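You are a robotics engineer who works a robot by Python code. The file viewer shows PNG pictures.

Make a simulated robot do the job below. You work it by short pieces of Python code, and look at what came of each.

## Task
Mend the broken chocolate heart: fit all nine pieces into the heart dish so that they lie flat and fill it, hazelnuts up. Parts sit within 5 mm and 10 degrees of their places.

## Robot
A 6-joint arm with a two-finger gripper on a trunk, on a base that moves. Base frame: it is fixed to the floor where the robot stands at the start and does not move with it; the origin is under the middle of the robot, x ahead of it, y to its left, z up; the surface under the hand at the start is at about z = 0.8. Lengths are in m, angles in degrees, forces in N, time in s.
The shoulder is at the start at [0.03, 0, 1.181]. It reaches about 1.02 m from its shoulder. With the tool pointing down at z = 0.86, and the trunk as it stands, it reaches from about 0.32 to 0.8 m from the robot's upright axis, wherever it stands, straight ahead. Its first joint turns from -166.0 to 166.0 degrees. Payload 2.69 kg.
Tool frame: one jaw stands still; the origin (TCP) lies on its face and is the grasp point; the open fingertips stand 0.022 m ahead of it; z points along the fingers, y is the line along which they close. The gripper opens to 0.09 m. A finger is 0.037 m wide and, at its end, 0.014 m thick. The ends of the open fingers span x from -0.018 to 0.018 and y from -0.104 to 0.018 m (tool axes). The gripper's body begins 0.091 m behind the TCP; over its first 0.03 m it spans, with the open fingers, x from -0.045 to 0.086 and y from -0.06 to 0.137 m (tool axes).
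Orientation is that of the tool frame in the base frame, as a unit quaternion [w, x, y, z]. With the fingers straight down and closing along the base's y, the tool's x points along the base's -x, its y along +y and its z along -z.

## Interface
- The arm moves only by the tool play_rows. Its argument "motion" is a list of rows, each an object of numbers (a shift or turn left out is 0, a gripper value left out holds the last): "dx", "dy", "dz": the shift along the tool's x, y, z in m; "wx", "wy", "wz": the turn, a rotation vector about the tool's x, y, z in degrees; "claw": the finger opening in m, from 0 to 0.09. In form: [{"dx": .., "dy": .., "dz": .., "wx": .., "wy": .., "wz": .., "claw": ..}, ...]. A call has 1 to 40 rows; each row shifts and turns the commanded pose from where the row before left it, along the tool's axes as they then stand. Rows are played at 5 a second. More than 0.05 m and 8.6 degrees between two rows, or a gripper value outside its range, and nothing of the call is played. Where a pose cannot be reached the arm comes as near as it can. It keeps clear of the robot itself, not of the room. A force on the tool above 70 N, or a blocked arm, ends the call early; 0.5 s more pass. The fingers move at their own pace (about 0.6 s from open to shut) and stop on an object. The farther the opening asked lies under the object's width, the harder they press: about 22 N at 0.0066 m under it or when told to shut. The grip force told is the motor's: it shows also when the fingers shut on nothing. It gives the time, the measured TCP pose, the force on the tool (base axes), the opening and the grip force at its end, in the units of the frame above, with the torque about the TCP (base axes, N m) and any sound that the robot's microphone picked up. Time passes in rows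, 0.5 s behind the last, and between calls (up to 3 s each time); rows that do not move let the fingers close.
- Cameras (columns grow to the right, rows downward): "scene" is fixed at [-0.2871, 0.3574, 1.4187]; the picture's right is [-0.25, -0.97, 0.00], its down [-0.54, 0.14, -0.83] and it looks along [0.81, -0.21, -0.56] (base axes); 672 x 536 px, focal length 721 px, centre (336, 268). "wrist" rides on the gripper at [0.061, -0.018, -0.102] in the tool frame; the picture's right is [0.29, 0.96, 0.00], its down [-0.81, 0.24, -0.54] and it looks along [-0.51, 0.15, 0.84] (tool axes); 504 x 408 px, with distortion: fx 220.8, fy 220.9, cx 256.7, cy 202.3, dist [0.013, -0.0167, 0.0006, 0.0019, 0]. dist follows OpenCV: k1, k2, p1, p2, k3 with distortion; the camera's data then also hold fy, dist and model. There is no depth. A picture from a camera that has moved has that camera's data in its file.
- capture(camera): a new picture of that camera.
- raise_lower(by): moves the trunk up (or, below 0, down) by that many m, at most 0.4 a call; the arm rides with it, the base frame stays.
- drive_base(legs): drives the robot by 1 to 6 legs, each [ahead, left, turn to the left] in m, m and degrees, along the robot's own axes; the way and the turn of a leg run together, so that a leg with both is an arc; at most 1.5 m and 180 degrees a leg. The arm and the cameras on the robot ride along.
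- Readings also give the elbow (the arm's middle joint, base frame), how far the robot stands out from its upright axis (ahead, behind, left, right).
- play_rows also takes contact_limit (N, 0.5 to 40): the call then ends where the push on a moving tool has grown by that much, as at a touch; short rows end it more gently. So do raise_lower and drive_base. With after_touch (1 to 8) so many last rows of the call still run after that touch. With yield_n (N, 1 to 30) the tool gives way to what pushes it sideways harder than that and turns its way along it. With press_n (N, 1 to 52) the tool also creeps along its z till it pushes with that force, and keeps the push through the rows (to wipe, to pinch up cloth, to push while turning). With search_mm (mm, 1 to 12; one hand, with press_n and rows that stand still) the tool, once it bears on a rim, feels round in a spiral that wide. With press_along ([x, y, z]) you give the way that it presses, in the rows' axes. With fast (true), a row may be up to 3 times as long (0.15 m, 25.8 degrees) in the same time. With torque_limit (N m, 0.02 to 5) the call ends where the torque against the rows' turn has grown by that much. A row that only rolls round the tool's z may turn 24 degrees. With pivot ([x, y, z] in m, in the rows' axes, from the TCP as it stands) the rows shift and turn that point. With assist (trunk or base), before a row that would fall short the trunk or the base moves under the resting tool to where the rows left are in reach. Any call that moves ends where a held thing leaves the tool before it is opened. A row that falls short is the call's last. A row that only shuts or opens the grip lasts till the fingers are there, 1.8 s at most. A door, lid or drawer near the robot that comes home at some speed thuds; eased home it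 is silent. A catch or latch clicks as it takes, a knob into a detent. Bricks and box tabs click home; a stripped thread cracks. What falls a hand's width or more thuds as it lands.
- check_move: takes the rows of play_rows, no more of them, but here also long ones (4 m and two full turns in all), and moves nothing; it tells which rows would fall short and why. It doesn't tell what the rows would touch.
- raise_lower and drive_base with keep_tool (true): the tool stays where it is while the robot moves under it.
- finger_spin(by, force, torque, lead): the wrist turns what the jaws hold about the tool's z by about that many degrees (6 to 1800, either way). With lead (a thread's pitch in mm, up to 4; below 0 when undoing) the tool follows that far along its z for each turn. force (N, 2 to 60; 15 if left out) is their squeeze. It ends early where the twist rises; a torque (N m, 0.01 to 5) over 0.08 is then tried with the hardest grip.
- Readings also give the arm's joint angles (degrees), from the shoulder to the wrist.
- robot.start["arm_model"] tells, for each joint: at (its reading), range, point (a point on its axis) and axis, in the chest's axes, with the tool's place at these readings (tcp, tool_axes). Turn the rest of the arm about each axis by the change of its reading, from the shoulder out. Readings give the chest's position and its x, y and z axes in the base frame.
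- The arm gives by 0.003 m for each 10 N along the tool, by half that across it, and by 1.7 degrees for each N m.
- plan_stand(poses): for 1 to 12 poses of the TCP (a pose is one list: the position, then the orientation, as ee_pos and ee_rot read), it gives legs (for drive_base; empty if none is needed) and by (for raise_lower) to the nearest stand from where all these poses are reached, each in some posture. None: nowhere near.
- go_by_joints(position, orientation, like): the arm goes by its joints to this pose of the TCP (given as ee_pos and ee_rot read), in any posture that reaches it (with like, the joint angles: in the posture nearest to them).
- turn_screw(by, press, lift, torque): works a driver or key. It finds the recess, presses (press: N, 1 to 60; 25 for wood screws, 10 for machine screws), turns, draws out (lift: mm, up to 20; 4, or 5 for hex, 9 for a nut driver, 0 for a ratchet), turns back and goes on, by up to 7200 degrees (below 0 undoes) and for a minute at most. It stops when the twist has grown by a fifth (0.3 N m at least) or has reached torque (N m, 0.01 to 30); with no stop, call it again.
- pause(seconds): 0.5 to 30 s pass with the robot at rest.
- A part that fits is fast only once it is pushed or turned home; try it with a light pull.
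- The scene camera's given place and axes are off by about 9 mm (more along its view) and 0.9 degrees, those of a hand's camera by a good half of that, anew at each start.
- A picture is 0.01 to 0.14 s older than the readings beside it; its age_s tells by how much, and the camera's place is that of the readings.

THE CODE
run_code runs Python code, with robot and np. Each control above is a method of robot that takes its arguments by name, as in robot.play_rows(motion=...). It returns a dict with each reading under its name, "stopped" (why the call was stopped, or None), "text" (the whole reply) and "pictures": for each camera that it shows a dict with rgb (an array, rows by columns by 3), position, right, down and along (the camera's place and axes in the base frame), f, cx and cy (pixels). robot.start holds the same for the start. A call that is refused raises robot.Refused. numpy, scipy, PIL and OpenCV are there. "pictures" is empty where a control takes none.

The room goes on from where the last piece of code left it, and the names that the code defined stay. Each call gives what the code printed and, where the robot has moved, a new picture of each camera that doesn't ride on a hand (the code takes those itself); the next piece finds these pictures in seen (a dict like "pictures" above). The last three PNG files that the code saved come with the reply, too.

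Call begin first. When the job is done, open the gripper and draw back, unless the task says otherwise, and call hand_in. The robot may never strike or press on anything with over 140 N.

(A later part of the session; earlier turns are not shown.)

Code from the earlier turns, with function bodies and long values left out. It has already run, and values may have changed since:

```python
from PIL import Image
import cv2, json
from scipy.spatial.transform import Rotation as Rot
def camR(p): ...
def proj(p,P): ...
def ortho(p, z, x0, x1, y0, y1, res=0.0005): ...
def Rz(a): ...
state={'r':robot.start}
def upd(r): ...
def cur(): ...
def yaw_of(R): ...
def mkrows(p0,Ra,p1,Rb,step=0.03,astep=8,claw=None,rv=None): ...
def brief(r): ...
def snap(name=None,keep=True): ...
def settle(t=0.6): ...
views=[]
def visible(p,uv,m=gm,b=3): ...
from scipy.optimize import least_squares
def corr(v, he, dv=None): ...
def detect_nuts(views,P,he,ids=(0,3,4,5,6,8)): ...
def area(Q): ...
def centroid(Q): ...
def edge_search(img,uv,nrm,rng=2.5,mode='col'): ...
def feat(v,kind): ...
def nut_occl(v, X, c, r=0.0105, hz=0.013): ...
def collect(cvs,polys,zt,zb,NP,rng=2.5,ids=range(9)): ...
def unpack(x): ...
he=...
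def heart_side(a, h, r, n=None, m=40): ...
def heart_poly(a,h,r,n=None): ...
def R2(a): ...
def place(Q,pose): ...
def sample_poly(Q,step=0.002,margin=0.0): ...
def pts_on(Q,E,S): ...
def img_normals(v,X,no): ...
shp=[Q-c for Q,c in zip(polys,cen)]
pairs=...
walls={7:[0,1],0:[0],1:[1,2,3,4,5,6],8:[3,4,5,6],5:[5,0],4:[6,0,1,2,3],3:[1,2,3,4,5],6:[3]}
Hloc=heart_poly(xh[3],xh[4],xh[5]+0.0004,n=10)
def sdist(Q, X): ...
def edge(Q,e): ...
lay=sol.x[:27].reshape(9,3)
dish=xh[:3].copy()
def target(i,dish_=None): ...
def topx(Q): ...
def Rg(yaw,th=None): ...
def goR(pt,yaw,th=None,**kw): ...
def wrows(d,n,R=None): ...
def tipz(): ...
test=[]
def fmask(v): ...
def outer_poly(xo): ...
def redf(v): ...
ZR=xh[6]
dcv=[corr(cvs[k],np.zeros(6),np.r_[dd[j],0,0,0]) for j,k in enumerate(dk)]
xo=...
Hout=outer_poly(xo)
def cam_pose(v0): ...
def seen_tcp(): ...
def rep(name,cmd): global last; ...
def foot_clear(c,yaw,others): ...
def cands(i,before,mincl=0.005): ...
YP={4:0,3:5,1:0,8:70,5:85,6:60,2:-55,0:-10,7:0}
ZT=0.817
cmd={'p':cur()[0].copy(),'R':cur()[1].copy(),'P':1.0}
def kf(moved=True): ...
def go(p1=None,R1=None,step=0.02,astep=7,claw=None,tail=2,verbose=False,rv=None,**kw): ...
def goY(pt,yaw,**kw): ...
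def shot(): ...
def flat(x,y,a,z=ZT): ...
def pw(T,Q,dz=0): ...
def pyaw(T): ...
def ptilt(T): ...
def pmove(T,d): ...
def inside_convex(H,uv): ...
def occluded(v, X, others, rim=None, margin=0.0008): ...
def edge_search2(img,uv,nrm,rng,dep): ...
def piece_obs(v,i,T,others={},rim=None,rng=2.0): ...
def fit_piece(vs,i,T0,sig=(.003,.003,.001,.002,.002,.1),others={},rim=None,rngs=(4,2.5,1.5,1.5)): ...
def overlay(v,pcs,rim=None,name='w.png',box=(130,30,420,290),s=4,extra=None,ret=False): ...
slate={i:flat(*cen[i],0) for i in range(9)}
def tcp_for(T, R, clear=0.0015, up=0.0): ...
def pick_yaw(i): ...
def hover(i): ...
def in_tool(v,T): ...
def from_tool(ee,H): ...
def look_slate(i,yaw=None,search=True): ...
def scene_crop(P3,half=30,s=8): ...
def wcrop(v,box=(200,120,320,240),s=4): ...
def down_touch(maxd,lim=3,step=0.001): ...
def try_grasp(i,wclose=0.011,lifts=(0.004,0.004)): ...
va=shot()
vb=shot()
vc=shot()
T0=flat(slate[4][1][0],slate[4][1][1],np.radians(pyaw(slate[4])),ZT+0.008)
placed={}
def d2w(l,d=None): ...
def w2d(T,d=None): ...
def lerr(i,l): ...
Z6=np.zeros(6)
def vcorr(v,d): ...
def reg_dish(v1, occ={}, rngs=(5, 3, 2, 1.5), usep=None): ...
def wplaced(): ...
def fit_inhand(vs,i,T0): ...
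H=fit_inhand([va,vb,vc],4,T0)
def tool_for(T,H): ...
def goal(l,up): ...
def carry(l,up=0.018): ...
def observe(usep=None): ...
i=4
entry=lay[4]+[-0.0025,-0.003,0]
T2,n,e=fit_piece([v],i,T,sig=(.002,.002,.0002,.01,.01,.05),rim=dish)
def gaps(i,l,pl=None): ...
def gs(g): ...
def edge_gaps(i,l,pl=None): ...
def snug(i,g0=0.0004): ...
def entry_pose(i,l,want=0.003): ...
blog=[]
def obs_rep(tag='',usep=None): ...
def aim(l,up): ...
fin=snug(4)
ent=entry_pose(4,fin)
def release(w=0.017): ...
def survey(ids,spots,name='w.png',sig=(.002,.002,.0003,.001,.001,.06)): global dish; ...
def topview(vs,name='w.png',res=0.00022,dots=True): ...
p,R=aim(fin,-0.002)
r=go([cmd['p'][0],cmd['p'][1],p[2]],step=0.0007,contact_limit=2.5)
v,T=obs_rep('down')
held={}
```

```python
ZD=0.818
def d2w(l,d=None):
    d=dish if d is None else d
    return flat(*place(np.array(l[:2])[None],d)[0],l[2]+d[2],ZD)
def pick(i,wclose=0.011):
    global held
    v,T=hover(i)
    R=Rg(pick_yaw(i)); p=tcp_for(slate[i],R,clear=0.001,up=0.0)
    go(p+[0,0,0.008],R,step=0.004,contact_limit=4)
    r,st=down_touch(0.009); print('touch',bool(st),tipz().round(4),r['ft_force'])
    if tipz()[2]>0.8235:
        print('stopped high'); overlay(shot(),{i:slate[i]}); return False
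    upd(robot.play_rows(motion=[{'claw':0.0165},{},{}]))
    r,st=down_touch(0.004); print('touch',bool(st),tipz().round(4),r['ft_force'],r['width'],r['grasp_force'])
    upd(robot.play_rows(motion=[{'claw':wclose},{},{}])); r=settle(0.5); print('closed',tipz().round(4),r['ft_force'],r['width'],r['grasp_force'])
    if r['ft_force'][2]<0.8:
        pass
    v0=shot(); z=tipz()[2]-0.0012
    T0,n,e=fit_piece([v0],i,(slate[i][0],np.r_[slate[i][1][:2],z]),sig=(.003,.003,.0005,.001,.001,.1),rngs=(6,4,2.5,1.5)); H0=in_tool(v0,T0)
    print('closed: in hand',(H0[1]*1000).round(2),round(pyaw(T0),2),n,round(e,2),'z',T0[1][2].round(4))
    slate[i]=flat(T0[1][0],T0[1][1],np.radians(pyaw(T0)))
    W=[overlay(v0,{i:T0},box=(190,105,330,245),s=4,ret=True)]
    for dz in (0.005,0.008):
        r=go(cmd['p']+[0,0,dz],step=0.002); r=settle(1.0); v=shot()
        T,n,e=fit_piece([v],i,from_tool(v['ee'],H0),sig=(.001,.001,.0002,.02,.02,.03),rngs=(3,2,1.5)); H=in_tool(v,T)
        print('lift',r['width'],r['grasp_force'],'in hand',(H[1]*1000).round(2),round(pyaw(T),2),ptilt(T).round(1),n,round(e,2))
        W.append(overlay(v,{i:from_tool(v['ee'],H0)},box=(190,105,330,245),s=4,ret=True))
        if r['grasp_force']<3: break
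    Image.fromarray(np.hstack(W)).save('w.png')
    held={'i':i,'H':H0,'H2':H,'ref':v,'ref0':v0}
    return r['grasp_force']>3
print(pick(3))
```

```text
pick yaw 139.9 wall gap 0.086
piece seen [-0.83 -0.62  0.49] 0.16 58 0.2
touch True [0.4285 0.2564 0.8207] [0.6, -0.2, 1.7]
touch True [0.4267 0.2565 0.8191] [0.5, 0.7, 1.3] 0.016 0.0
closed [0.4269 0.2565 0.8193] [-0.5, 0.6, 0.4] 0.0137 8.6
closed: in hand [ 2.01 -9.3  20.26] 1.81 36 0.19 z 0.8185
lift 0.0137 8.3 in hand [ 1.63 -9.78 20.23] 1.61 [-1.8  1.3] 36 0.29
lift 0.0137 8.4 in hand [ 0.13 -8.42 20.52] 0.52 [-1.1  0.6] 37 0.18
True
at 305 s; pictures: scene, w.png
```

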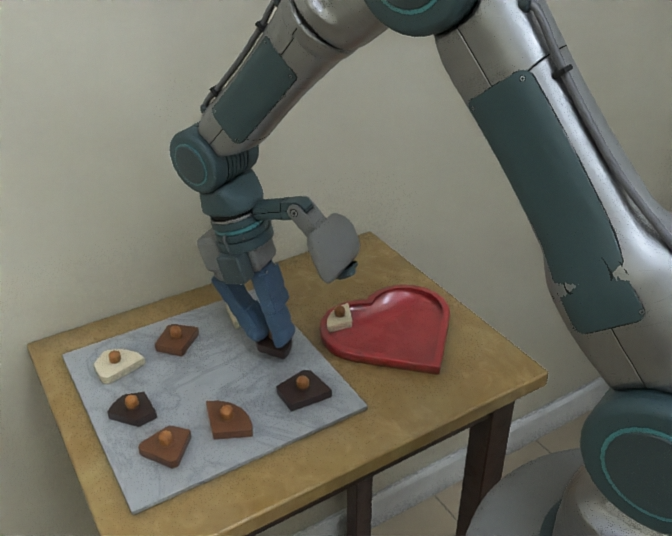

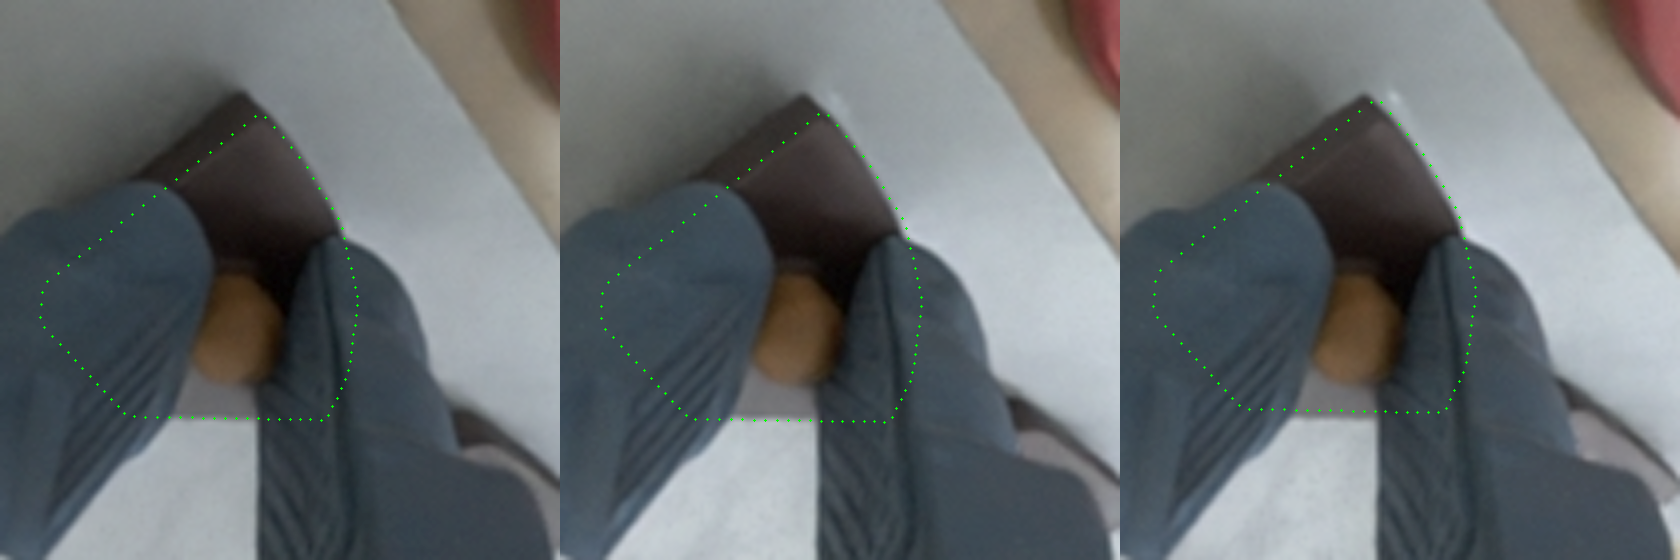

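```python
allv=views+[v for c,v in test]
tc=np.array([v['ee'][1].T@(v['position']-v['ee'][0]) for v in allv]); rc=Rot.from_matrix([v['ee'][1].T@camR(v) for v in allv])
print((tc.mean(0)*1000).round(2),(tc.std(0)*1000).round(2),np.degrees((rc*rc.mean().inv()).as_rotvec().std(0)).round(3))
print(((tc-tc.mean(0))*1000).round(1)[[0,1,2,3,4,5,32,33,34,35,36,37]])
for j in range(4):
    c=robot.capture(camera='wrist'); print(c['pictures']['wrist']['position'],c['text'][:200].replace('\n',' | '))
r=settle(0.5); print(r['ee_pos'])
c=robot.capture(camera='wrist'); print(c['pictures']['wrist']['position'])
```

```text
[  61.23  -18.47 -102.45] [0.97 0.91 0.77] [0.064 0.065 0.077]
[[ 0.3  0.5  0.2]
 [ 0.8 -0.7  0.8]
 [-0.   1.1 -0.9]
 [-0.9 -0.7  0.6]
 [ 2.   0.5  0.4]
 [ 1.4  0.6  0.8]
 [-0.3 -1.7  0.2]
 [ 0.4  0.  -1.1]
 [-1.   0.6 -0.5]
 [ 1.7  0.9  0.6]
 [-1.1 -0.7 -0.1]
 [ 0.8 -0.4  0.3]]
[0.5074 0.2557 0.9467] taken
[0.5074 0.2557 0.9467] taken
[0.5074 0.2557 0.9467] taken
[0.5074 0.2557 0.9467] taken
[0.4333, 0.2604, 0.853]
[0.5075 0.2557 0.9467]
at 306 s; pictures: scene
```

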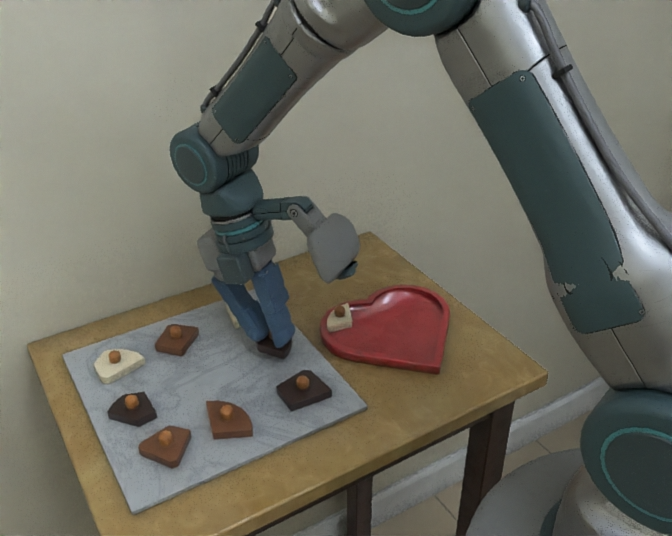

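```python
TC=tc.mean(0); RC=rc.mean().as_matrix()
def ee_of(v0):
    R=camR(v0)@RC.T; return v0['position']-R@TC,R
base=None
for c,v0 in test:
    v,d,e=cam_pose(v0); p0,Rr=ee_of(v0)
    tcp=v['position']+Rot.from_rotvec(d[3:]).as_matrix()@(p0-corr(v0,he)['position'])
    if base is None: base=tcp; print(tcp)
    print((c*1000).round(1),'seen-cmd',((tcp-base-c)*1000).round(2),'campose-cmd',((p0-base-c)*1000).round(2),'read-cmd',((v0['ee'][0]-base-c)*1000).round(1))
```

```text
[0.44420419 0.09951781 0.85909837]
[0. 0. 0.] seen-cmd [0. 0. 0.] campose-cmd [ 0.84 -0.32 -0.06] read-cmd [0.5 1.3 0.4]
[0. 0. 0.] seen-cmd [0.01 0.05 0.02] campose-cmd [ 0.84 -0.31 -0.07] read-cmd [0.5 1.3 0.4]
[1. 0. 0.] seen-cmd [ 0.39  0.42 -1.08] campose-cmd [ 0.66  0.69 -0.09] read-cmd [ 1.   1.  -1.2]
[2. 0. 0.] seen-cmd [ 0.01 -0.35 -0.12] campose-cmd [ 1.1  -0.03  0.86] read-cmd [ 0.1 -0.4  0.3]
[1. 0. 0.] seen-cmd [ 0.25  0.1  -0.96] campose-cmd [ 0.4   0.57 -0.91] read-cmd [ 2.1 -0.1 -0.4]
[0. 0. 0.] seen-cmd [-0.43 -1.07 -1.32] campose-cmd [ 1.3  -0.86 -0.83] read-cmd [ 0.2 -0.3 -0.9]
[0. 1. 0.] seen-cmd [-0.18 -0.54 -0.33] campose-cmd [ 0.86 -1.11 -0.15] read-cmd [ 1.6 -0.8  0.2]
[0. 2. 0.] seen-cmd [ 0.48 -1.24 -1.61] campose-cmd [ 1.61 -1.61 -2.  ] read-cmd [ 1.1 -0.9 -1.4]
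[0. 1. 0.] seen-cmd [ 0.38 -0.76 -0.6 ] campose-cmd [ 0.42 -0.47 -0.03] read-cmd [ 1.8 -0.  -1.5]
[0. 0. 0.] seen-cmd [ 0.15 -0.17 -0.76] campose-cmd [ 0.02  0.03 -0.23] read-cmd [ 1.4  0.6 -1.6]
[ 0.  0. -1.] seen-cmd [ 1.45 -0.65 -1.64] campose-cmd [ 2.2  -1.61 -2.17] read-cmd [ 2.  -1.3 -1.7]
[ 0.  0. -2.] seen-cmd [ 1.04 -0.93 -1.93] campose-cmd [ 0.61  0.34 -1.64] read-cmd [ 1.2 -0.2 -1.8]
[ 0.  0. -7.] seen-cmd [ 0.67 -0.87 -1.31] campose-cmd [ 1.44 -0.86 -1.38] read-cmd [ 1.4 -1.  -1.2]
[  0.   0. -12.] seen-cmd [ 0.04 -0.43 -1.35] campose-cmd [ 1.35 -0.52 -1.93] read-cmd [ 0.7 -0.1 -1.2]
[ 0.  0. -7.] seen-cmd [ 0.46 -0.55 -1.05] campose-cmd [ 1.29 -0.44 -0.28] read-cmd [ 1.1  1.  -0.2]
[ 0.  0. -2.] seen-cmd [ 0.82 -0.91 -1.26] campose-cmd [ 1.75 -0.02 -1.69] read-cmd [ 1.8  0.2 -0.8]
[ 0.   0.4 -2. ] seen-cmd [ 0.74 -1.25 -1.3 ] campose-cmd [ 1.67 -0.53 -1.68] read-cmd [ 1.7 -0.2 -0.8]
[ 0.   0.8 -2. ] seen-cmd [ 0.62 -1.1  -0.44] campose-cmd [ 1.45 -0.42 -0.6 ] read-cmd [ 1.4 -0.7 -1. ]
[ 0.4  0.8 -2. ] seen-cmd [ 0.04 -0.61 -0.6 ] campose-cmd [ 0.94  0.07 -0.71] read-cmd [ 0.6  0.1 -2.1]
[ 0.8  0.8 -2. ] seen-cmd [0.32 0.23 0.03] campose-cmd [ 2.11  0.27 -0.03] read-cmd [1.1 1.2 0.3]
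at 306 s; pictures: none, as the robot has not moved
```

```python
def shot():
    v0=snap(keep=False); v=corr(v0,he); v['mask']=fmask(v0); v['ee']=ee_of(v0); v['cmd']=(cmd['p'].copy(),cmd['R'].copy()); return v
def fix_ee(v):
    # undo the hand-eye correction of a stored shot and take the tool pose from the camera's
    R=camR(v)@Rot.from_rotvec(he[3:6]).as_matrix().T; pos=v['position']-R@he[:3]; Rt=R@RC.T
    v['ee']=(pos-Rt@TC,Rt); return v
cmd['P']=np.full(3,0.3); state['vis']=False
def kf_upd(p,R,var,gR):
    K=cmd['P']/(cmd['P']+var); cmd['p']=cmd['p']+K*(p-cmd['p']); cmd['P']=(1-K)*cmd['P']+0.006
    cmd['R']=Rot.from_rotvec(gR*Rot.from_matrix(R@cmd['R'].T).as_rotvec()).as_matrix()@cmd['R']
def kf():
    if not state['vis']: kf_upd(*cur(),0.7,0.15)
def go(p1=None,R1=None,step=0.02,astep=7,claw=None,tail=2,verbose=False,rv=None,**kw):
    p0,Ra=cmd['p'].copy(),cmd['R'].copy()
    p1=p0 if p1 is None else np.array(p1,float); R1=Ra if R1 is None else R1
    rows=mkrows(p0,Ra,p1,R1,step,astep,claw,rv)
    if 'contact_limit' not in kw: rows=rows+[{}]*tail
    for i in range(0,len(rows),40):
        r=upd(robot.play_rows(motion=rows[i:i+40],**kw))
        if r['stopped']: break
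    L=np.linalg.norm(p1-p0)
    if r['stopped']:
        u=(p1-p0)/(L+1e-12); s=np.clip((cur()[0]+state.get('sb',0)-p0)@u,0,L); cmd['p']=p0+u*s; cmd['P']=cmd['P']+0.6*u*u
        cmd['R']=Rot.from_rotvec(Rot.from_matrix(R1@Ra.T).as_rotvec()*s/(L+1e-12)).as_matrix()@Ra
    else:
        cmd['p']=p1; cmd['R']=R1; cmd['P']=cmd['P']+(L*3)**2
        if np.linalg.norm(r['ft_force'])<2.0: kf()
    if verbose or (r['stopped'] and 'contact_limit' not in kw): brief(r)
    return r
def obs_rep(tag='',usep=None,update=True):
    v,T=observe(usep); l=w2d(T); i=held['i']; F=np.array(state['r']['ft_force'])
    if not state['vis']: state['vis']=True; cmd['P']=cmd['P']+1.0; state['nobs']=0
    inn=v['ee'][0]-cmd['p']; a=yaw_of(v['ee'][1])-yaw_of(cmd['R'])
    state['nobs']+=1
    if update and np.linalg.norm(F)<1.8: kf_upd(*v['ee'],0.25,max(0.25,0.7/state['nobs']))
    print(tag,'reg',v['reg'][0],round(v['reg'][1],2),'seen-cmd',(inn*1000).round(1),round(a,2),'| off nominal',lerr(i,l).round(1),'up %.1f'%((T[1][2]-ZD)*1000),gs(gaps(i,l)),'F',F,state['r']['width'])
    return v,T
def aim(l,up): return goal(l,up)
i=3
for key in ('ref0','ref'): fix_ee(held[key])
v0=held['ref0']
T0,n,e=fit_piece([v0],i,(slate[i][0],np.r_[slate[i][1][:2],(v0['ee'][0]+v0['ee'][1]@[0,0,0.022])[2]-0.0015]),sig=(.003,.003,.0005,.001,.001,.1),rngs=(6,4,2.5,1.5)); H0=in_tool(v0,T0)
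print((H0[1]*1000).round(2),round(pyaw(T0),2),n,round(e,2),T0[1][2],(v0['ee'][0]+v0['ee'][1]@[0,0,0.022])[2])
v=held['ref']; T,n,e=fit_piece([v],i,from_tool(v['ee'],H0),sig=(.001,.001,.0002,.02,.02,.03),rngs=(3,2,1.5)); H=in_tool(v,T)
print((H[1]*1000).round(2),round(pyaw(T),2),ptilt(T),n,round(e,2))
held['H']=H0
fin=snug(i); ent=entry_pose(i,fin); print(lerr(i,fin).round(1),gs(gaps(i,fin)),lerr(i,ent).round(1),gs(gaps(i,ent)))
carry(ent,0.017)
v,T=obs_rep('hover')
go(*aim(ent,0.015),step=0.003); v,T=obs_rep('hover')
T2,n,e=fit_piece([v],i,T,sig=(.001,.001,.0002,.01,.01,.03),others=wplaced(),rim=dish,rngs=(2.5,1.5)); print('refit',((T2[1]-T[1])*1000).round(2),round(pyaw(T2)-pyaw(T),2),ptilt(T2).round(1),n,e)
overlay(v,{i:T,**wplaced()},dish,box=(60,20,400,300),s=4)
```

```text
[ 1.45 -9.67 20.56] 1.9 36 0.19 0.818570631474772 0.8198330871875403
[ 1.34 -9.9  20.51] 0.49 [-0.7621134   0.30078968] 37 0.18
[0.4 0.7 0. ] {'wall': 0.2, 4: 0.3} [-2.9 -5.1  0.3] {'wall': 2.7, 4: 2.8}
t 315.6 pos [0.4326, 0.1576, 0.8578] yaw 3.4 F [0.4, -0.3, 0.3] w 0.0137 g 8.0 J [-12.8, 19.2, 0.0, 126.2, 27.8, 35.2, -13.6] stop None
hover reg 191 0.69 seen-cmd [ 0.1 -1.7 -0.7] 0.07 | off nominal [-3.4 -6.8  0.3] up 16.5 {'wall': 3.5, 4: 3.1} F [ 0.4 -0.3  0.3] 0.0137
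hover reg 172 0.6 seen-cmd [-0.9  0.4 -0.1] 0.1 | off nominal [-3.7 -4.5  0.4] up 14.9 {'wall': 1.7, 4: 3.7} F [ 0.5 -0.3 -0.3] 0.0137
refit [-0.35 -0.08  0.07] -1.66 [-0.1  0. ] 35 0.3224688039819271
at 316 s; pictures: scene, w.png
```

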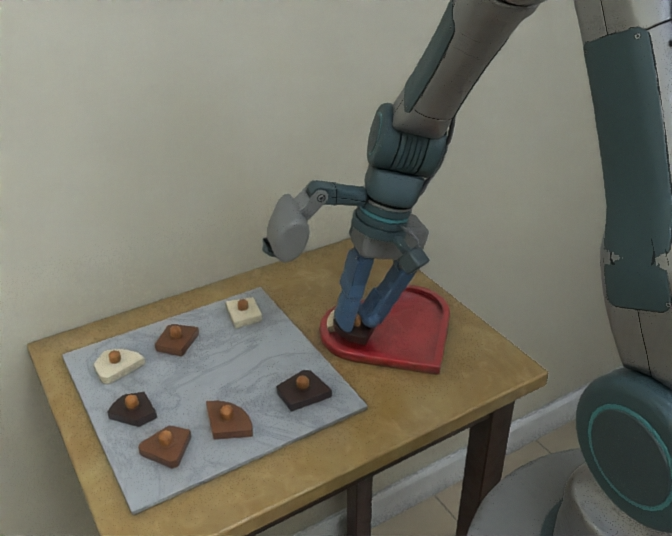

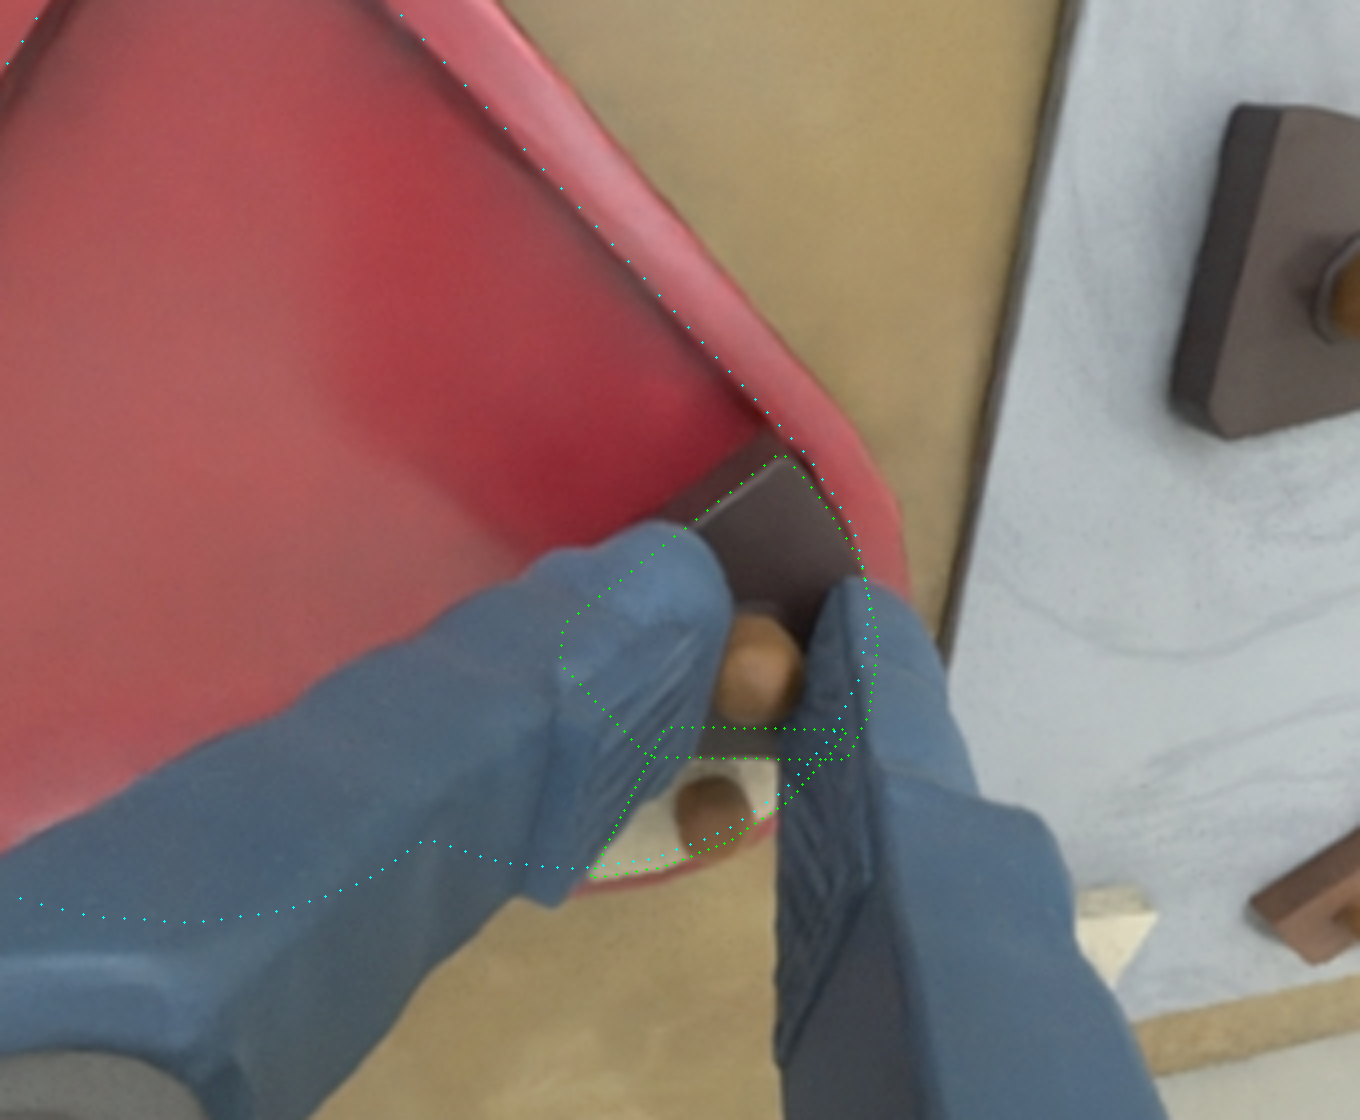

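```python
def rim_resid(v,occ={},rng=2.5):
    img=v['rgb'].astype(np.float32); out={}
    Qi=place(Hloc,dish); Xi,ni=pts_on(Qi,*sample_poly(Qi,0.002,0.001)); Qo=place(Hout,dish); Xo,no=pts_on(Qo,*sample_poly(Qo,0.002,0.001))
    for name,X2,n2,z,f in (('in',Xi,ni,ZR,img.mean(2)),('out',Xo,no,None,img[...,1]-img[...,0]*0.7)):
        side=((v['position'][:2]-X2)*n2).sum(1)>0
        X=np.c_[X2,np.full(len(X2),ZR) if z else np.where(side,xo[4],ZR)]; uv,nn=img_normals(v,X,n2)
        ok=visible(v,uv,b=6)&visible(v,uv+3*nn)&visible(v,uv-3*nn)&~occluded(v,X,occ,None,0.003)
        t=np.full(len(X),np.nan)
        if ok.any():
            tt,g,o=edge_search(f,uv[ok],nn[ok],rng,'pos'); tt[~(o&(g>5))]=np.nan; t[ok]=tt
        sc=np.linalg.norm(proj(v,X+np.c_[n2*1e-3,np.zeros(len(X))])-uv,axis=1)
        ang=np.degrees(np.arctan2(((v['position'][:2]-X2)*n2).sum(1),v['position'][2]-ZR))
        out[name]=(t/np.maximum(((proj(v,X+np.c_[n2*1e-3,np.zeros(len(X))])-uv)*nn).sum(1),1e-3),ang)
    return out
o=rim_resid(v,{i:T,**wplaced()})
for k,(t,a) in o.items():
    idx=np.nonzero(np.isfinite(t))[0]; print(k,[(int(j),round(float(t[j]),1),int(a[j])) for j in idx[::4]])
allo=[rim_resid(u) for u in dcv]
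for k in ('in','out'):
    t=np.concatenate([o[k][0] for o in allo]); a=np.concatenate([o[k][1] for o in allo])
    print(k,[(b,int(np.isfinite(t[(a>=b)&(a<b+8)]).sum()),round(float(np.nanmedian(t[(a>=b)&(a<b+8)])),2),round(float(np.nanstd(t[(a>=b)&(a<b+8)])),2)) for b in range(-48,48,8) if np.isfinite(t[(a>=b)&(a<b+8)]).sum()>10])
t=np.array([np.where(o['out'][1]<0,o['out'][0],np.nan) for o in allo]); print(np.nanmedian(t,0).round(1))
```

```text
in [(9, -0.1, -14), (13, -0.1, -14), (17, -0.0, -14), (21, -0.0, -14), (25, -0.1, -14), (29, -0.1, -14), (33, 0.0, -14), (37, -0.0, -14), (41, -0.0, -14), (69, 0.1, -39), (73, 0.2, -44), (77, 0.1, -47), (81, -0.1, -47), (197, -0.3, 1), (201, -0.3, 1), (205, -0.4, 1), (209, -0.3, 1), (213, -0.1, 1), (217, -0.2, 1), (221, -0.0, 1), (225, -0.1, 1), (229, 0.1, 1)]
out [(18, 0.3, -17), (22, 0.2, -17), (26, 0.1, -17), (30, 0.2, -17), (34, 0.4, -17), (83, -0.3, -45), (87, -0.3, -48), (91, -0.1, -48), (150, -0.9, -46), (154, -0.4, -46), (158, -1.1, -45), (199, -0.5, -15), (203, -0.2, -15), (207, 0.0, -6), (211, 0.4, -6), (215, 0.4, -2), (219, 0.3, -2), (223, 0.4, -2), (227, 0.4, -2), (231, 0.6, -2), (235, 0.4, -2), (239, 0.5, -2), (243, 0.7, -2), (247, 0.6, -2), (251, 0.7, -2)]
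in [(-48, 64, -0.24, 0.24), (-40, 182, -0.02, 0.22), (-32, 380, -0.05, 0.2), (-24, 392, -0.1, 0.21), (-16, 370, -0.09, 0.2), (-8, 186, -0.07, 0.3), (0, 56, 0.02, 0.12), (8, 127, -0.14, 0.42), (16, 81, 0.01, 0.56), (24, 27, -0.11, 0.48), (32, 30, -0.08, 0.46)]
out [(-48, 156, -0.27, 0.61), (-40, 284, -0.11, 0.38), (-32, 333, 0.06, 0.4), (-24, 499, 0.18, 0.3), (-16, 321, 0.48, 0.38), (-8, 158, 0.66, 0.32), (0, 88, 0.37, 0.4), (8, 155, -0.11, 0.81), (16, 154, 0.48, 1.11), (24, 121, 1.01, 0.74), (32, 63, 1.46, 0.5), (40, 32, 1.61, 0.29)]
[-0.2 -0.2 -0.3 -0.3 -0.4 -0.1 -0.1 -0.1  0.2 -0.2 -0.2 -0.3 -0.6 -0.4
 -0.2 -0.4 -0.4 -0.3 -0.4 -0.4 -0.3 -0.1 -0.1 -0.1 -0.2 -0.1  0.2 -0.1
 -0.1 -0.1  0.1 -0.1 -0.2  0.   0.1  0.1  0.3  0.2  0.1  0.3  0.3  0.3
  0.2  0.2  0.4  0.4  0.2  0.1  0.2  0.4 -0.1 -0.   0.1  0.2  0.3  0.4
  0.2  0.2  0.2  0.2  0.2  0.2  0.2  0.1  0.2  0.2  0.1 -0.  -0.  -0.
  0.3  0.3  0.2  0.3  0.2 -0.  -0.  -0.2  0.1  0.3  0.2  0.2 -0.  -0.1
 -0.2 -0.3  0.1  0.4  0.4  0.2  0.2 -0.  -0.2 -0.3 -0.1  0.3  0.3  0.1
  0.2 -0.  -0.2 -0.4 -0.1  0.2  0.4  0.3  0.2 -0.1 -0.3 -0.4 -0.1  0.3
  0.6  0.4  0.2  0.  -0.1 -0.4 -0.4 -0.   0.3  0.4  0.4  0.3  0.  -0.4
 -0.2  0.2  0.6  0.7  0.9  0.5  0.   0.1  0.1  0.2  0.3  0.6  0.8  0.7
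  0.2 -0.1 -0.2 -0.1  0.2  0.4  0.6  0.6  0.2 -0.1 -0.2 -0.   0.1  0.1
  0.4  0.4  0.2 -0.1 -0.3 -0.1  0.2  0.3  0.6  0.6  0.5 -0.  -0.3 -0.2
  0.   0.2  0.3  0.5  0.4  0.1 -0.3 -0.1 -0.2  0.1  0.1  0.3  0.2 -0.1
 -0.4 -0.2 -0.   0.   0.2  0.1  0.3  0.2 -0.2 -0.1 -0.   0.   0.   0.1
  0.1  0.1 -0.2 -0.1 -0.1 -0.   0.   0.   0.1  0.1  0.1  0.2  0.1  0.2
  0.2  0.3  0.3  0.3  0.2  0.3  0.2  0.2  0.2  0.1  0.2  0.1  0.2  0.
  0.1  0.1 -0.1 -0.  -0.   0.   0.1  0.1  0.2  0.2  0.1  0.3  0.3  0.5
  0.6  0.3  0.2  0.5  0.4  0.5  0.5  0.5  0.6  0.5  0.3  0.3  0.3  0.3
  0.3  0.3  0.4  0.3  0.4  0.5  0.5  0.6  0.6  0.6  0.5  0.6  0.6  0.6
  0.6  0.5]
at 316 s; pictures: none, as the robot has not moved
```

```python
# outer edge as a table of points, each with an offset; height of the silhouette depends on the side from which it is seen
Ob=heart_poly(xo[1],xo[2]-xo[0],xo[3],n=60)+[xo[0],0]
Lc=np.r_[0,np.cumsum(np.linalg.norm(np.roll(Ob,-1,0)-Ob,axis=1))]; NO=280; sa=(np.arange(NO)+0.5)*Lc[-1]/NO
Eo=np.searchsorted(Lc,sa)-1; So=(sa-Lc[Eo])/(Lc[Eo+1]-Lc[Eo]); XO0,NOl=pts_on(Ob,Eo,So)
oo=np.zeros(NO); zo=[0.8130,0.8035,0.0]
def outer_pts(v):
    X2=place(XO0+oo[:,None]*NOl,dish); n2=NOl@R2(dish[2]).T
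    ta=((v['position'][:2]-X2)*n2).sum(1)/(v['position'][2]-ZR); side=ta>0
    return np.c_[X2+side[:,None]*zo[2]*n2,np.where(side,zo[1],zo[0])],n2,ta
def outf(img): return img[...,1]-img[...,0]*0.7
for it in range(3):
    A=[];B=[];J=[]
    for u in dcv:
        X,n2,ta=outer_pts(u); uv,nn=img_normals(u,X,n2); ok=visible(u,uv,b=6)&visible(u,uv+3*nn)&visible(u,uv-3*nn)
        if not ok.any(): continue
        t,g,o=edge_search(outf(u['rgb'].astype(np.float32)),uv[ok],nn[ok],2.5,'pos'); o&=g>5; idx=np.nonzero(ok)[0][o]
        sc=((proj(u,X+np.c_[n2*1e-3,np.zeros(NO)])-uv)*nn).sum(1)[idx]
        A+=list(ta[idx]);B+=list(t[o]/sc);J+=list(idx)
    A=np.array(A);B=np.array(B);J=np.array(J); Js=np.minimum(J,NO-1-J); s=A>0
    f=lambda z: np.r_[z[3:][Js]+np.where(s,z[2]-z[1]*A,-z[0]*A)-B,0.7*np.diff(z[3:])]
    z=least_squares(f,np.zeros(3+NO//2),loss='soft_l1',f_scale=0.25).x
    zo=[zo[0]+z[0]/1000,zo[1]+z[1]/1000,zo[2]+z[2]/1000]; oo+=np.r_[z[3:],z[3:][::-1]]/1000
    r=f(z)[:len(B)]; print(np.round(zo,4),1.48*np.median(np.abs(r[s])),1.48*np.median(np.abs(r[~s])))
Hout=(XO0+oo[:,None]*NOl)[::3]
def reg_dish(v1,occ={},rngs=(5,3,2,1.5),usep=None):
    d=np.zeros(6); img=v1['rgb'].astype(np.float32)
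    Qi=place(Hloc,dish); Xi,ni=pts_on(Qi,*sample_poly(Qi,0.002,0.001)); free=np.ones(len(Xi),bool)
    for j,T in occ.items(): free&=sdist(pw(T,shp[j])[:,:2],Xi)<-0.005
    for rng in rngs:
        v=vcorr(v1,d); XX=[];M=[];N=[];Wt=[]
        X=np.c_[Xi,np.full(len(Xi),ZR)]; uv,nn=img_normals(v,X,ni); ta=((v['position'][:2]-Xi)*ni).sum(1)/(v['position'][2]-ZR)
        ok=free&visible(v,uv,b=6)&visible(v,uv+3*nn)&visible(v,uv-3*nn)&~occluded(v,X,occ,None,0.003)
        if ok.any():
            t,g,o=edge_search(img.mean(2),uv[ok],nn[ok],rng,'pos'); o&=g>5; idx=np.nonzero(ok)[0][o]
            XX+=[X[idx]];M+=[uv[idx]+(t[o,None]+0.1)*nn[idx]];N+=[nn[idx]];Wt+=[np.where(ta[idx]>-0.1,1/0.6,1/0.35)]
        X,no,ta=outer_pts(v); uv,nn=img_normals(v,X,no)
        ok=visible(v,uv,b=6)&visible(v,uv+3*nn)&visible(v,uv-3*nn)&~occluded(v,X,occ,None,0.003)
        t,g,o=edge_search(outf(img),uv[ok],nn[ok],rng,'pos'); o&=g>5; idx=np.nonzero(ok)[0][o]
        XX+=[X[idx]];M+=[uv[idx]+t[o,None]*nn[idx]];N+=[nn[idx]];Wt+=[np.where(ta[idx]>0,1/0.7,1/0.4)]
        if usep and rng<=2:
            for j in usep:
                Xl,m,nn=piece_obs(v,j,occ[j],{k:T for k,T in occ.items() if k!=j},dish,rng)
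                XX+=[Xl@occ[j][0].T+occ[j][1]];M+=[m];N+=[nn];Wt+=[np.full(len(m),1/0.6)]
        XX=np.vstack(XX);M=np.vstack(M);N=np.vstack(N);Wt=np.concatenate(Wt)
        def f(d):
            r=((proj(vcorr(v1,d),XX)-M)*N).sum(1)*Wt*0.6
            return np.r_[np.sign(r)*np.sqrt(np.log1p(r*r)),d/[.002,.002,.0007,.0012,.0012,.01]]
        d=least_squares(f,d,x_scale=0.001,max_nfev=15).x
    v=vcorr(v1,d); Rd=Rot.from_rotvec(d[3:]).as_matrix()
    v['read']=v1['ee']; v['ee']=(v['position']+Rd@(v1['ee'][0]-v1['position']),Rd@v1['ee'][1])
    r=((proj(v,XX)-M)*N).sum(1); v['reg']=(len(r),1.48*np.median(np.abs(r)))
    return v
def refit_held(v,T,apply=0.0):
    i=held['i']
    T2,n,e=fit_piece([v],i,T,sig=(.001,.001,.0002,.01,.01,.03),others=wplaced(),rim=dish,rngs=(2.5,1.5))
    print('   refit',((T2[1]-T[1])*1000).round(2),round(pyaw(T2)-pyaw(T),2),ptilt(T2).round(1),n,round(e,2))
    if apply:
        d=np.r_[T2[1][:2]-T[1][:2],0,0,0,np.radians((pyaw(T2)-pyaw(T)+180)%360-180)]*apply; held['H']=in_tool(v,pmove(T,d))
    return T2
v,T=obs_rep('hover'); refit_held(v,T,0.8)
go(*aim(ent,0.0145),step=0.003); v,T=obs_rep('hover'); refit_held(v,T)
```

```text
[ 8.130e-01  7.997e-01 -7.000e-04] 0.5686468958420766 0.2478716668751103
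[ 8.13e-01  7.99e-01 -7.00e-04] 0.4137410540728672 0.24735931385378054
[ 8.13e-01  7.99e-01 -7.00e-04] 0.42335787643475326 0.24128727518991683
hover reg 182 0.25 seen-cmd [-0.7  0.3  0. ] 0.21 | off nominal [-3.8 -4.4  0.5] up 15.0 {'wall': 1.6, 4: 3.9} F [ 0.5 -0.3 -0.3] 0.0137
   refit [-0.43 -0.13  0.09] -1.83 [-0.1 -0. ] 33 0.4
hover reg 170 0.29 seen-cmd [ 0.   0.5 -0.3] -0.22 | off nominal [-2.7 -4.5  0. ] up 14.2 {'wall': 2.3, 4: 2.6} F [-0.2  0.  -0.1] 0.0137
   refit [-0.1  -0.27  0.06] -1.1 [-0.2 -0.4] 36 0.31
at 317 s; pictures: scene
```

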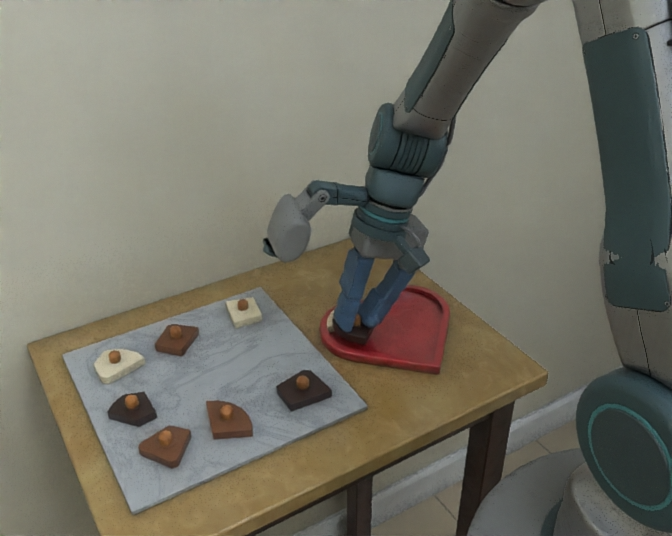

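```python
refit_held(v,T,0.6)
def lower_in(ent,up=0.002):
    r=go(*aim(ent,up),step=0.001,contact_limit=3); st=r['stopped']; settle(0.5); v,T=obs_rep('in'+(' STOP' if st else '')); return v,T,st
def slide(fin,up=0.002):
    r=go(*aim(fin,up),step=0.0007,contact_limit=2.5); st=r['stopped']; settle(0.5); v,T=obs_rep('slid'+(' STOP' if st else '')); return v,T,st
v,T,st=lower_in(ent); refit_held(v,T)
if not st:
    v,T,st=slide(fin); refit_held(v,T)
overlay(v,{i:T,**wplaced()},dish,box=(160,80,360,260),s=6)
```

```text
refit [-0.1  -0.27  0.06] -1.1 [-0.2 -0.4] 36 0.31
in reg 148 0.24 seen-cmd [-0.8  0.4  0.9] 0.15 | off nominal [-3.4 -4.5  0.4] up 2.9 {'wall': 1.8, 4: 3.5} F [ 0.7  0.  -0.2] 0.0137
   refit [-0.15 -0.12  0.09] 0.33 [-0.6 -0.3] 35 0.32
slid reg 124 0.31 seen-cmd [-1.   0.1  0. ] -0.13 | off nominal [-0.4  1.1 -0.1] up 2.0 {'wall': -0.1, 4: 1.0} F [-0.4 -1.1 -0.6] 0.0137
   refit [ 0.37 -0.67  0.12] -0.4 [-0.9 -0.2] 36 0.26
at 324 s; pictures: scene, w.png
```

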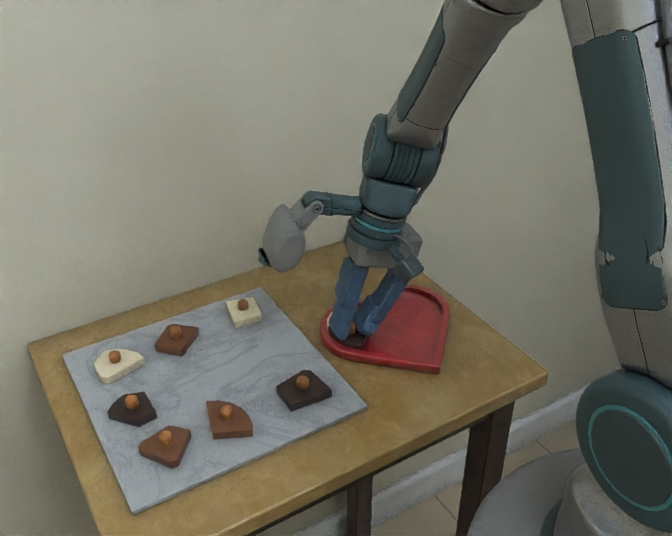

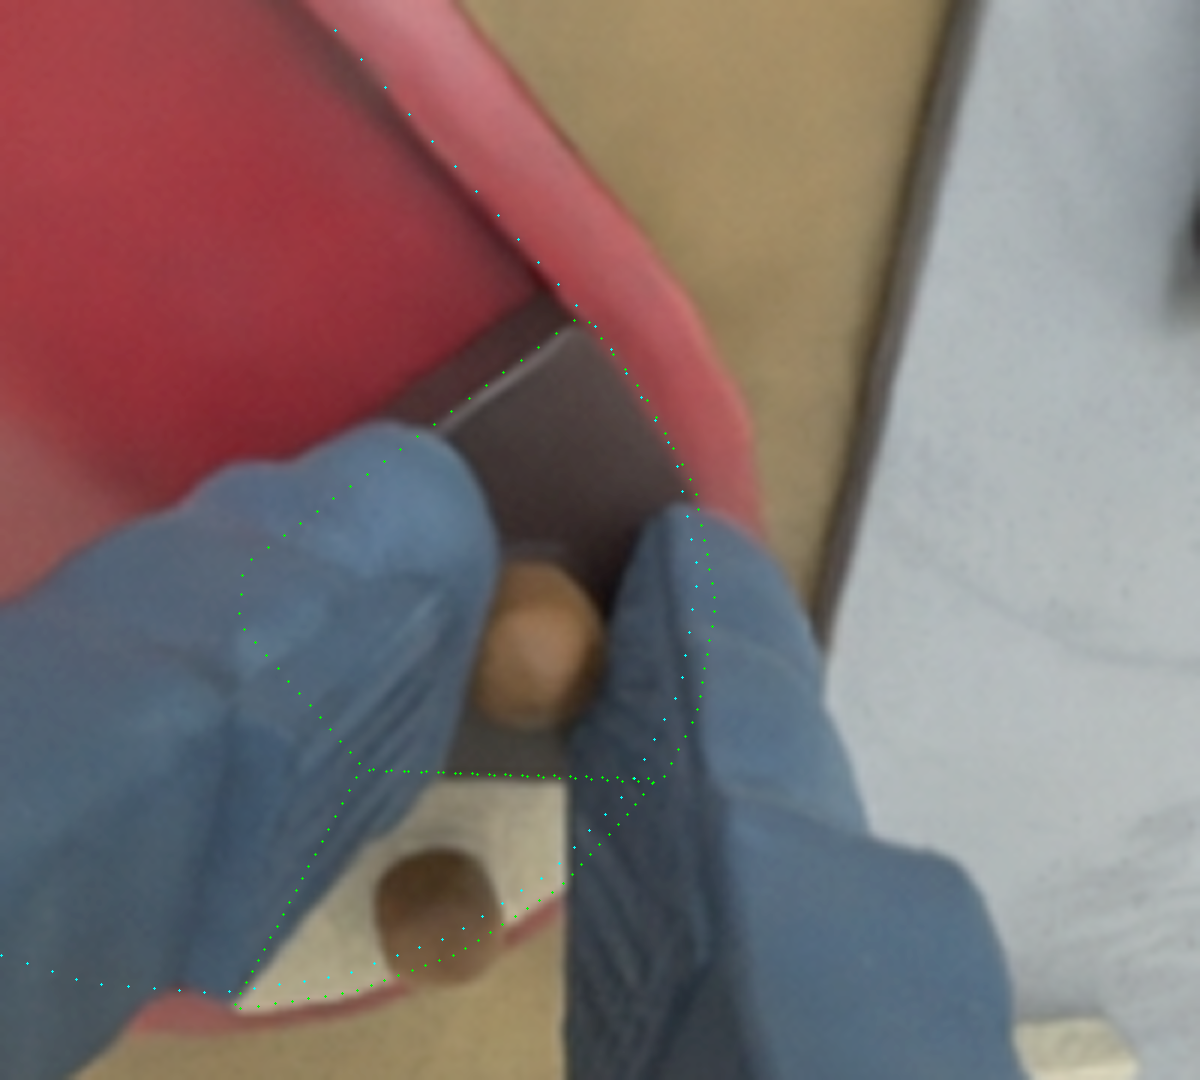

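```python
def topview(vs,name='w.png',res=0.00022,dots=True):
    c=place(np.array([[0.085,0]]),dish)[0]; h=0.1; ims=[]
    for v in vs[:2]:
        im=ortho(v,ZD,c[0]-0.095,c[0]+0.095,c[1]-h,c[1]+h,res); im=np.clip((im/255.)**0.75*275,0,255).astype(np.uint8)
        if dots:
            for j,T in wplaced().items():
                X=pw(T,pts_on(shp[j],*sample_poly(shp[j],0.0025))[0])
                for x in X: cv2.circle(im,(int(round((c[1]+h-x[1])/res)),int(round((c[0]+0.095-x[0])/res))),1,(0,255,0),-1)
        ims.append(im)
    Image.fromarray(np.hstack(ims)).save(name)
def put_down(l):
    global held
    p,R=aim(l,-0.002)
    r=go(p,R,step=0.0007,contact_limit=2.5); st=r['stopped']; settle(0.5); v,T=obs_rep('down'+(' STOP' if st else ''),update=False)
    if T[1][2]-ZD>0.0028:
        print('too high to let go'); overlay(v,{held['i']:T,**wplaced()},dish,box=(160,80,360,260),s=6); return False
    placed[held['i']]=w2d(refit_held(v,T)); release(); held={}; state['vis']=False
    return True
if put_down(fin):
    vs=survey([4,3],[([0.485,0.135,0.88],0),([0.455,0.17,0.88],70)])
```

```text
down STOP reg 123 0.29 seen-cmd [-0.8  0.1 -0.3] -0.16 | off nominal [-0.4  1.  -0.2] up 0.7 {'wall': -0.1, 4: 1.0} F [ 0.1 -2.1  0.1] 0.0137
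   refit [ 0.63 -0.85  0.23] -0.66 [-1.3 -0.2] 34 0.46
open 0.0162 0.0 [0.5, -0.1, -0.2] None
dish seen at [[0.8, 1.6, -0.1, -0.1], [0.0, 0.0, 0.3, -0.2]] [(230, 0.25), (199, 0.24)]
4 off nominal [-0.   1.1  0.7] dz 1.7 130 0.23
3 off nominal [-0.   0.4 -1.1] dz 1.8 154 0.29
4 {'wall': -0.3, 3: 0.3}
3 {'wall': 0.4, 4: 0.3}
at 334 s; pictures: scene, w.png
```

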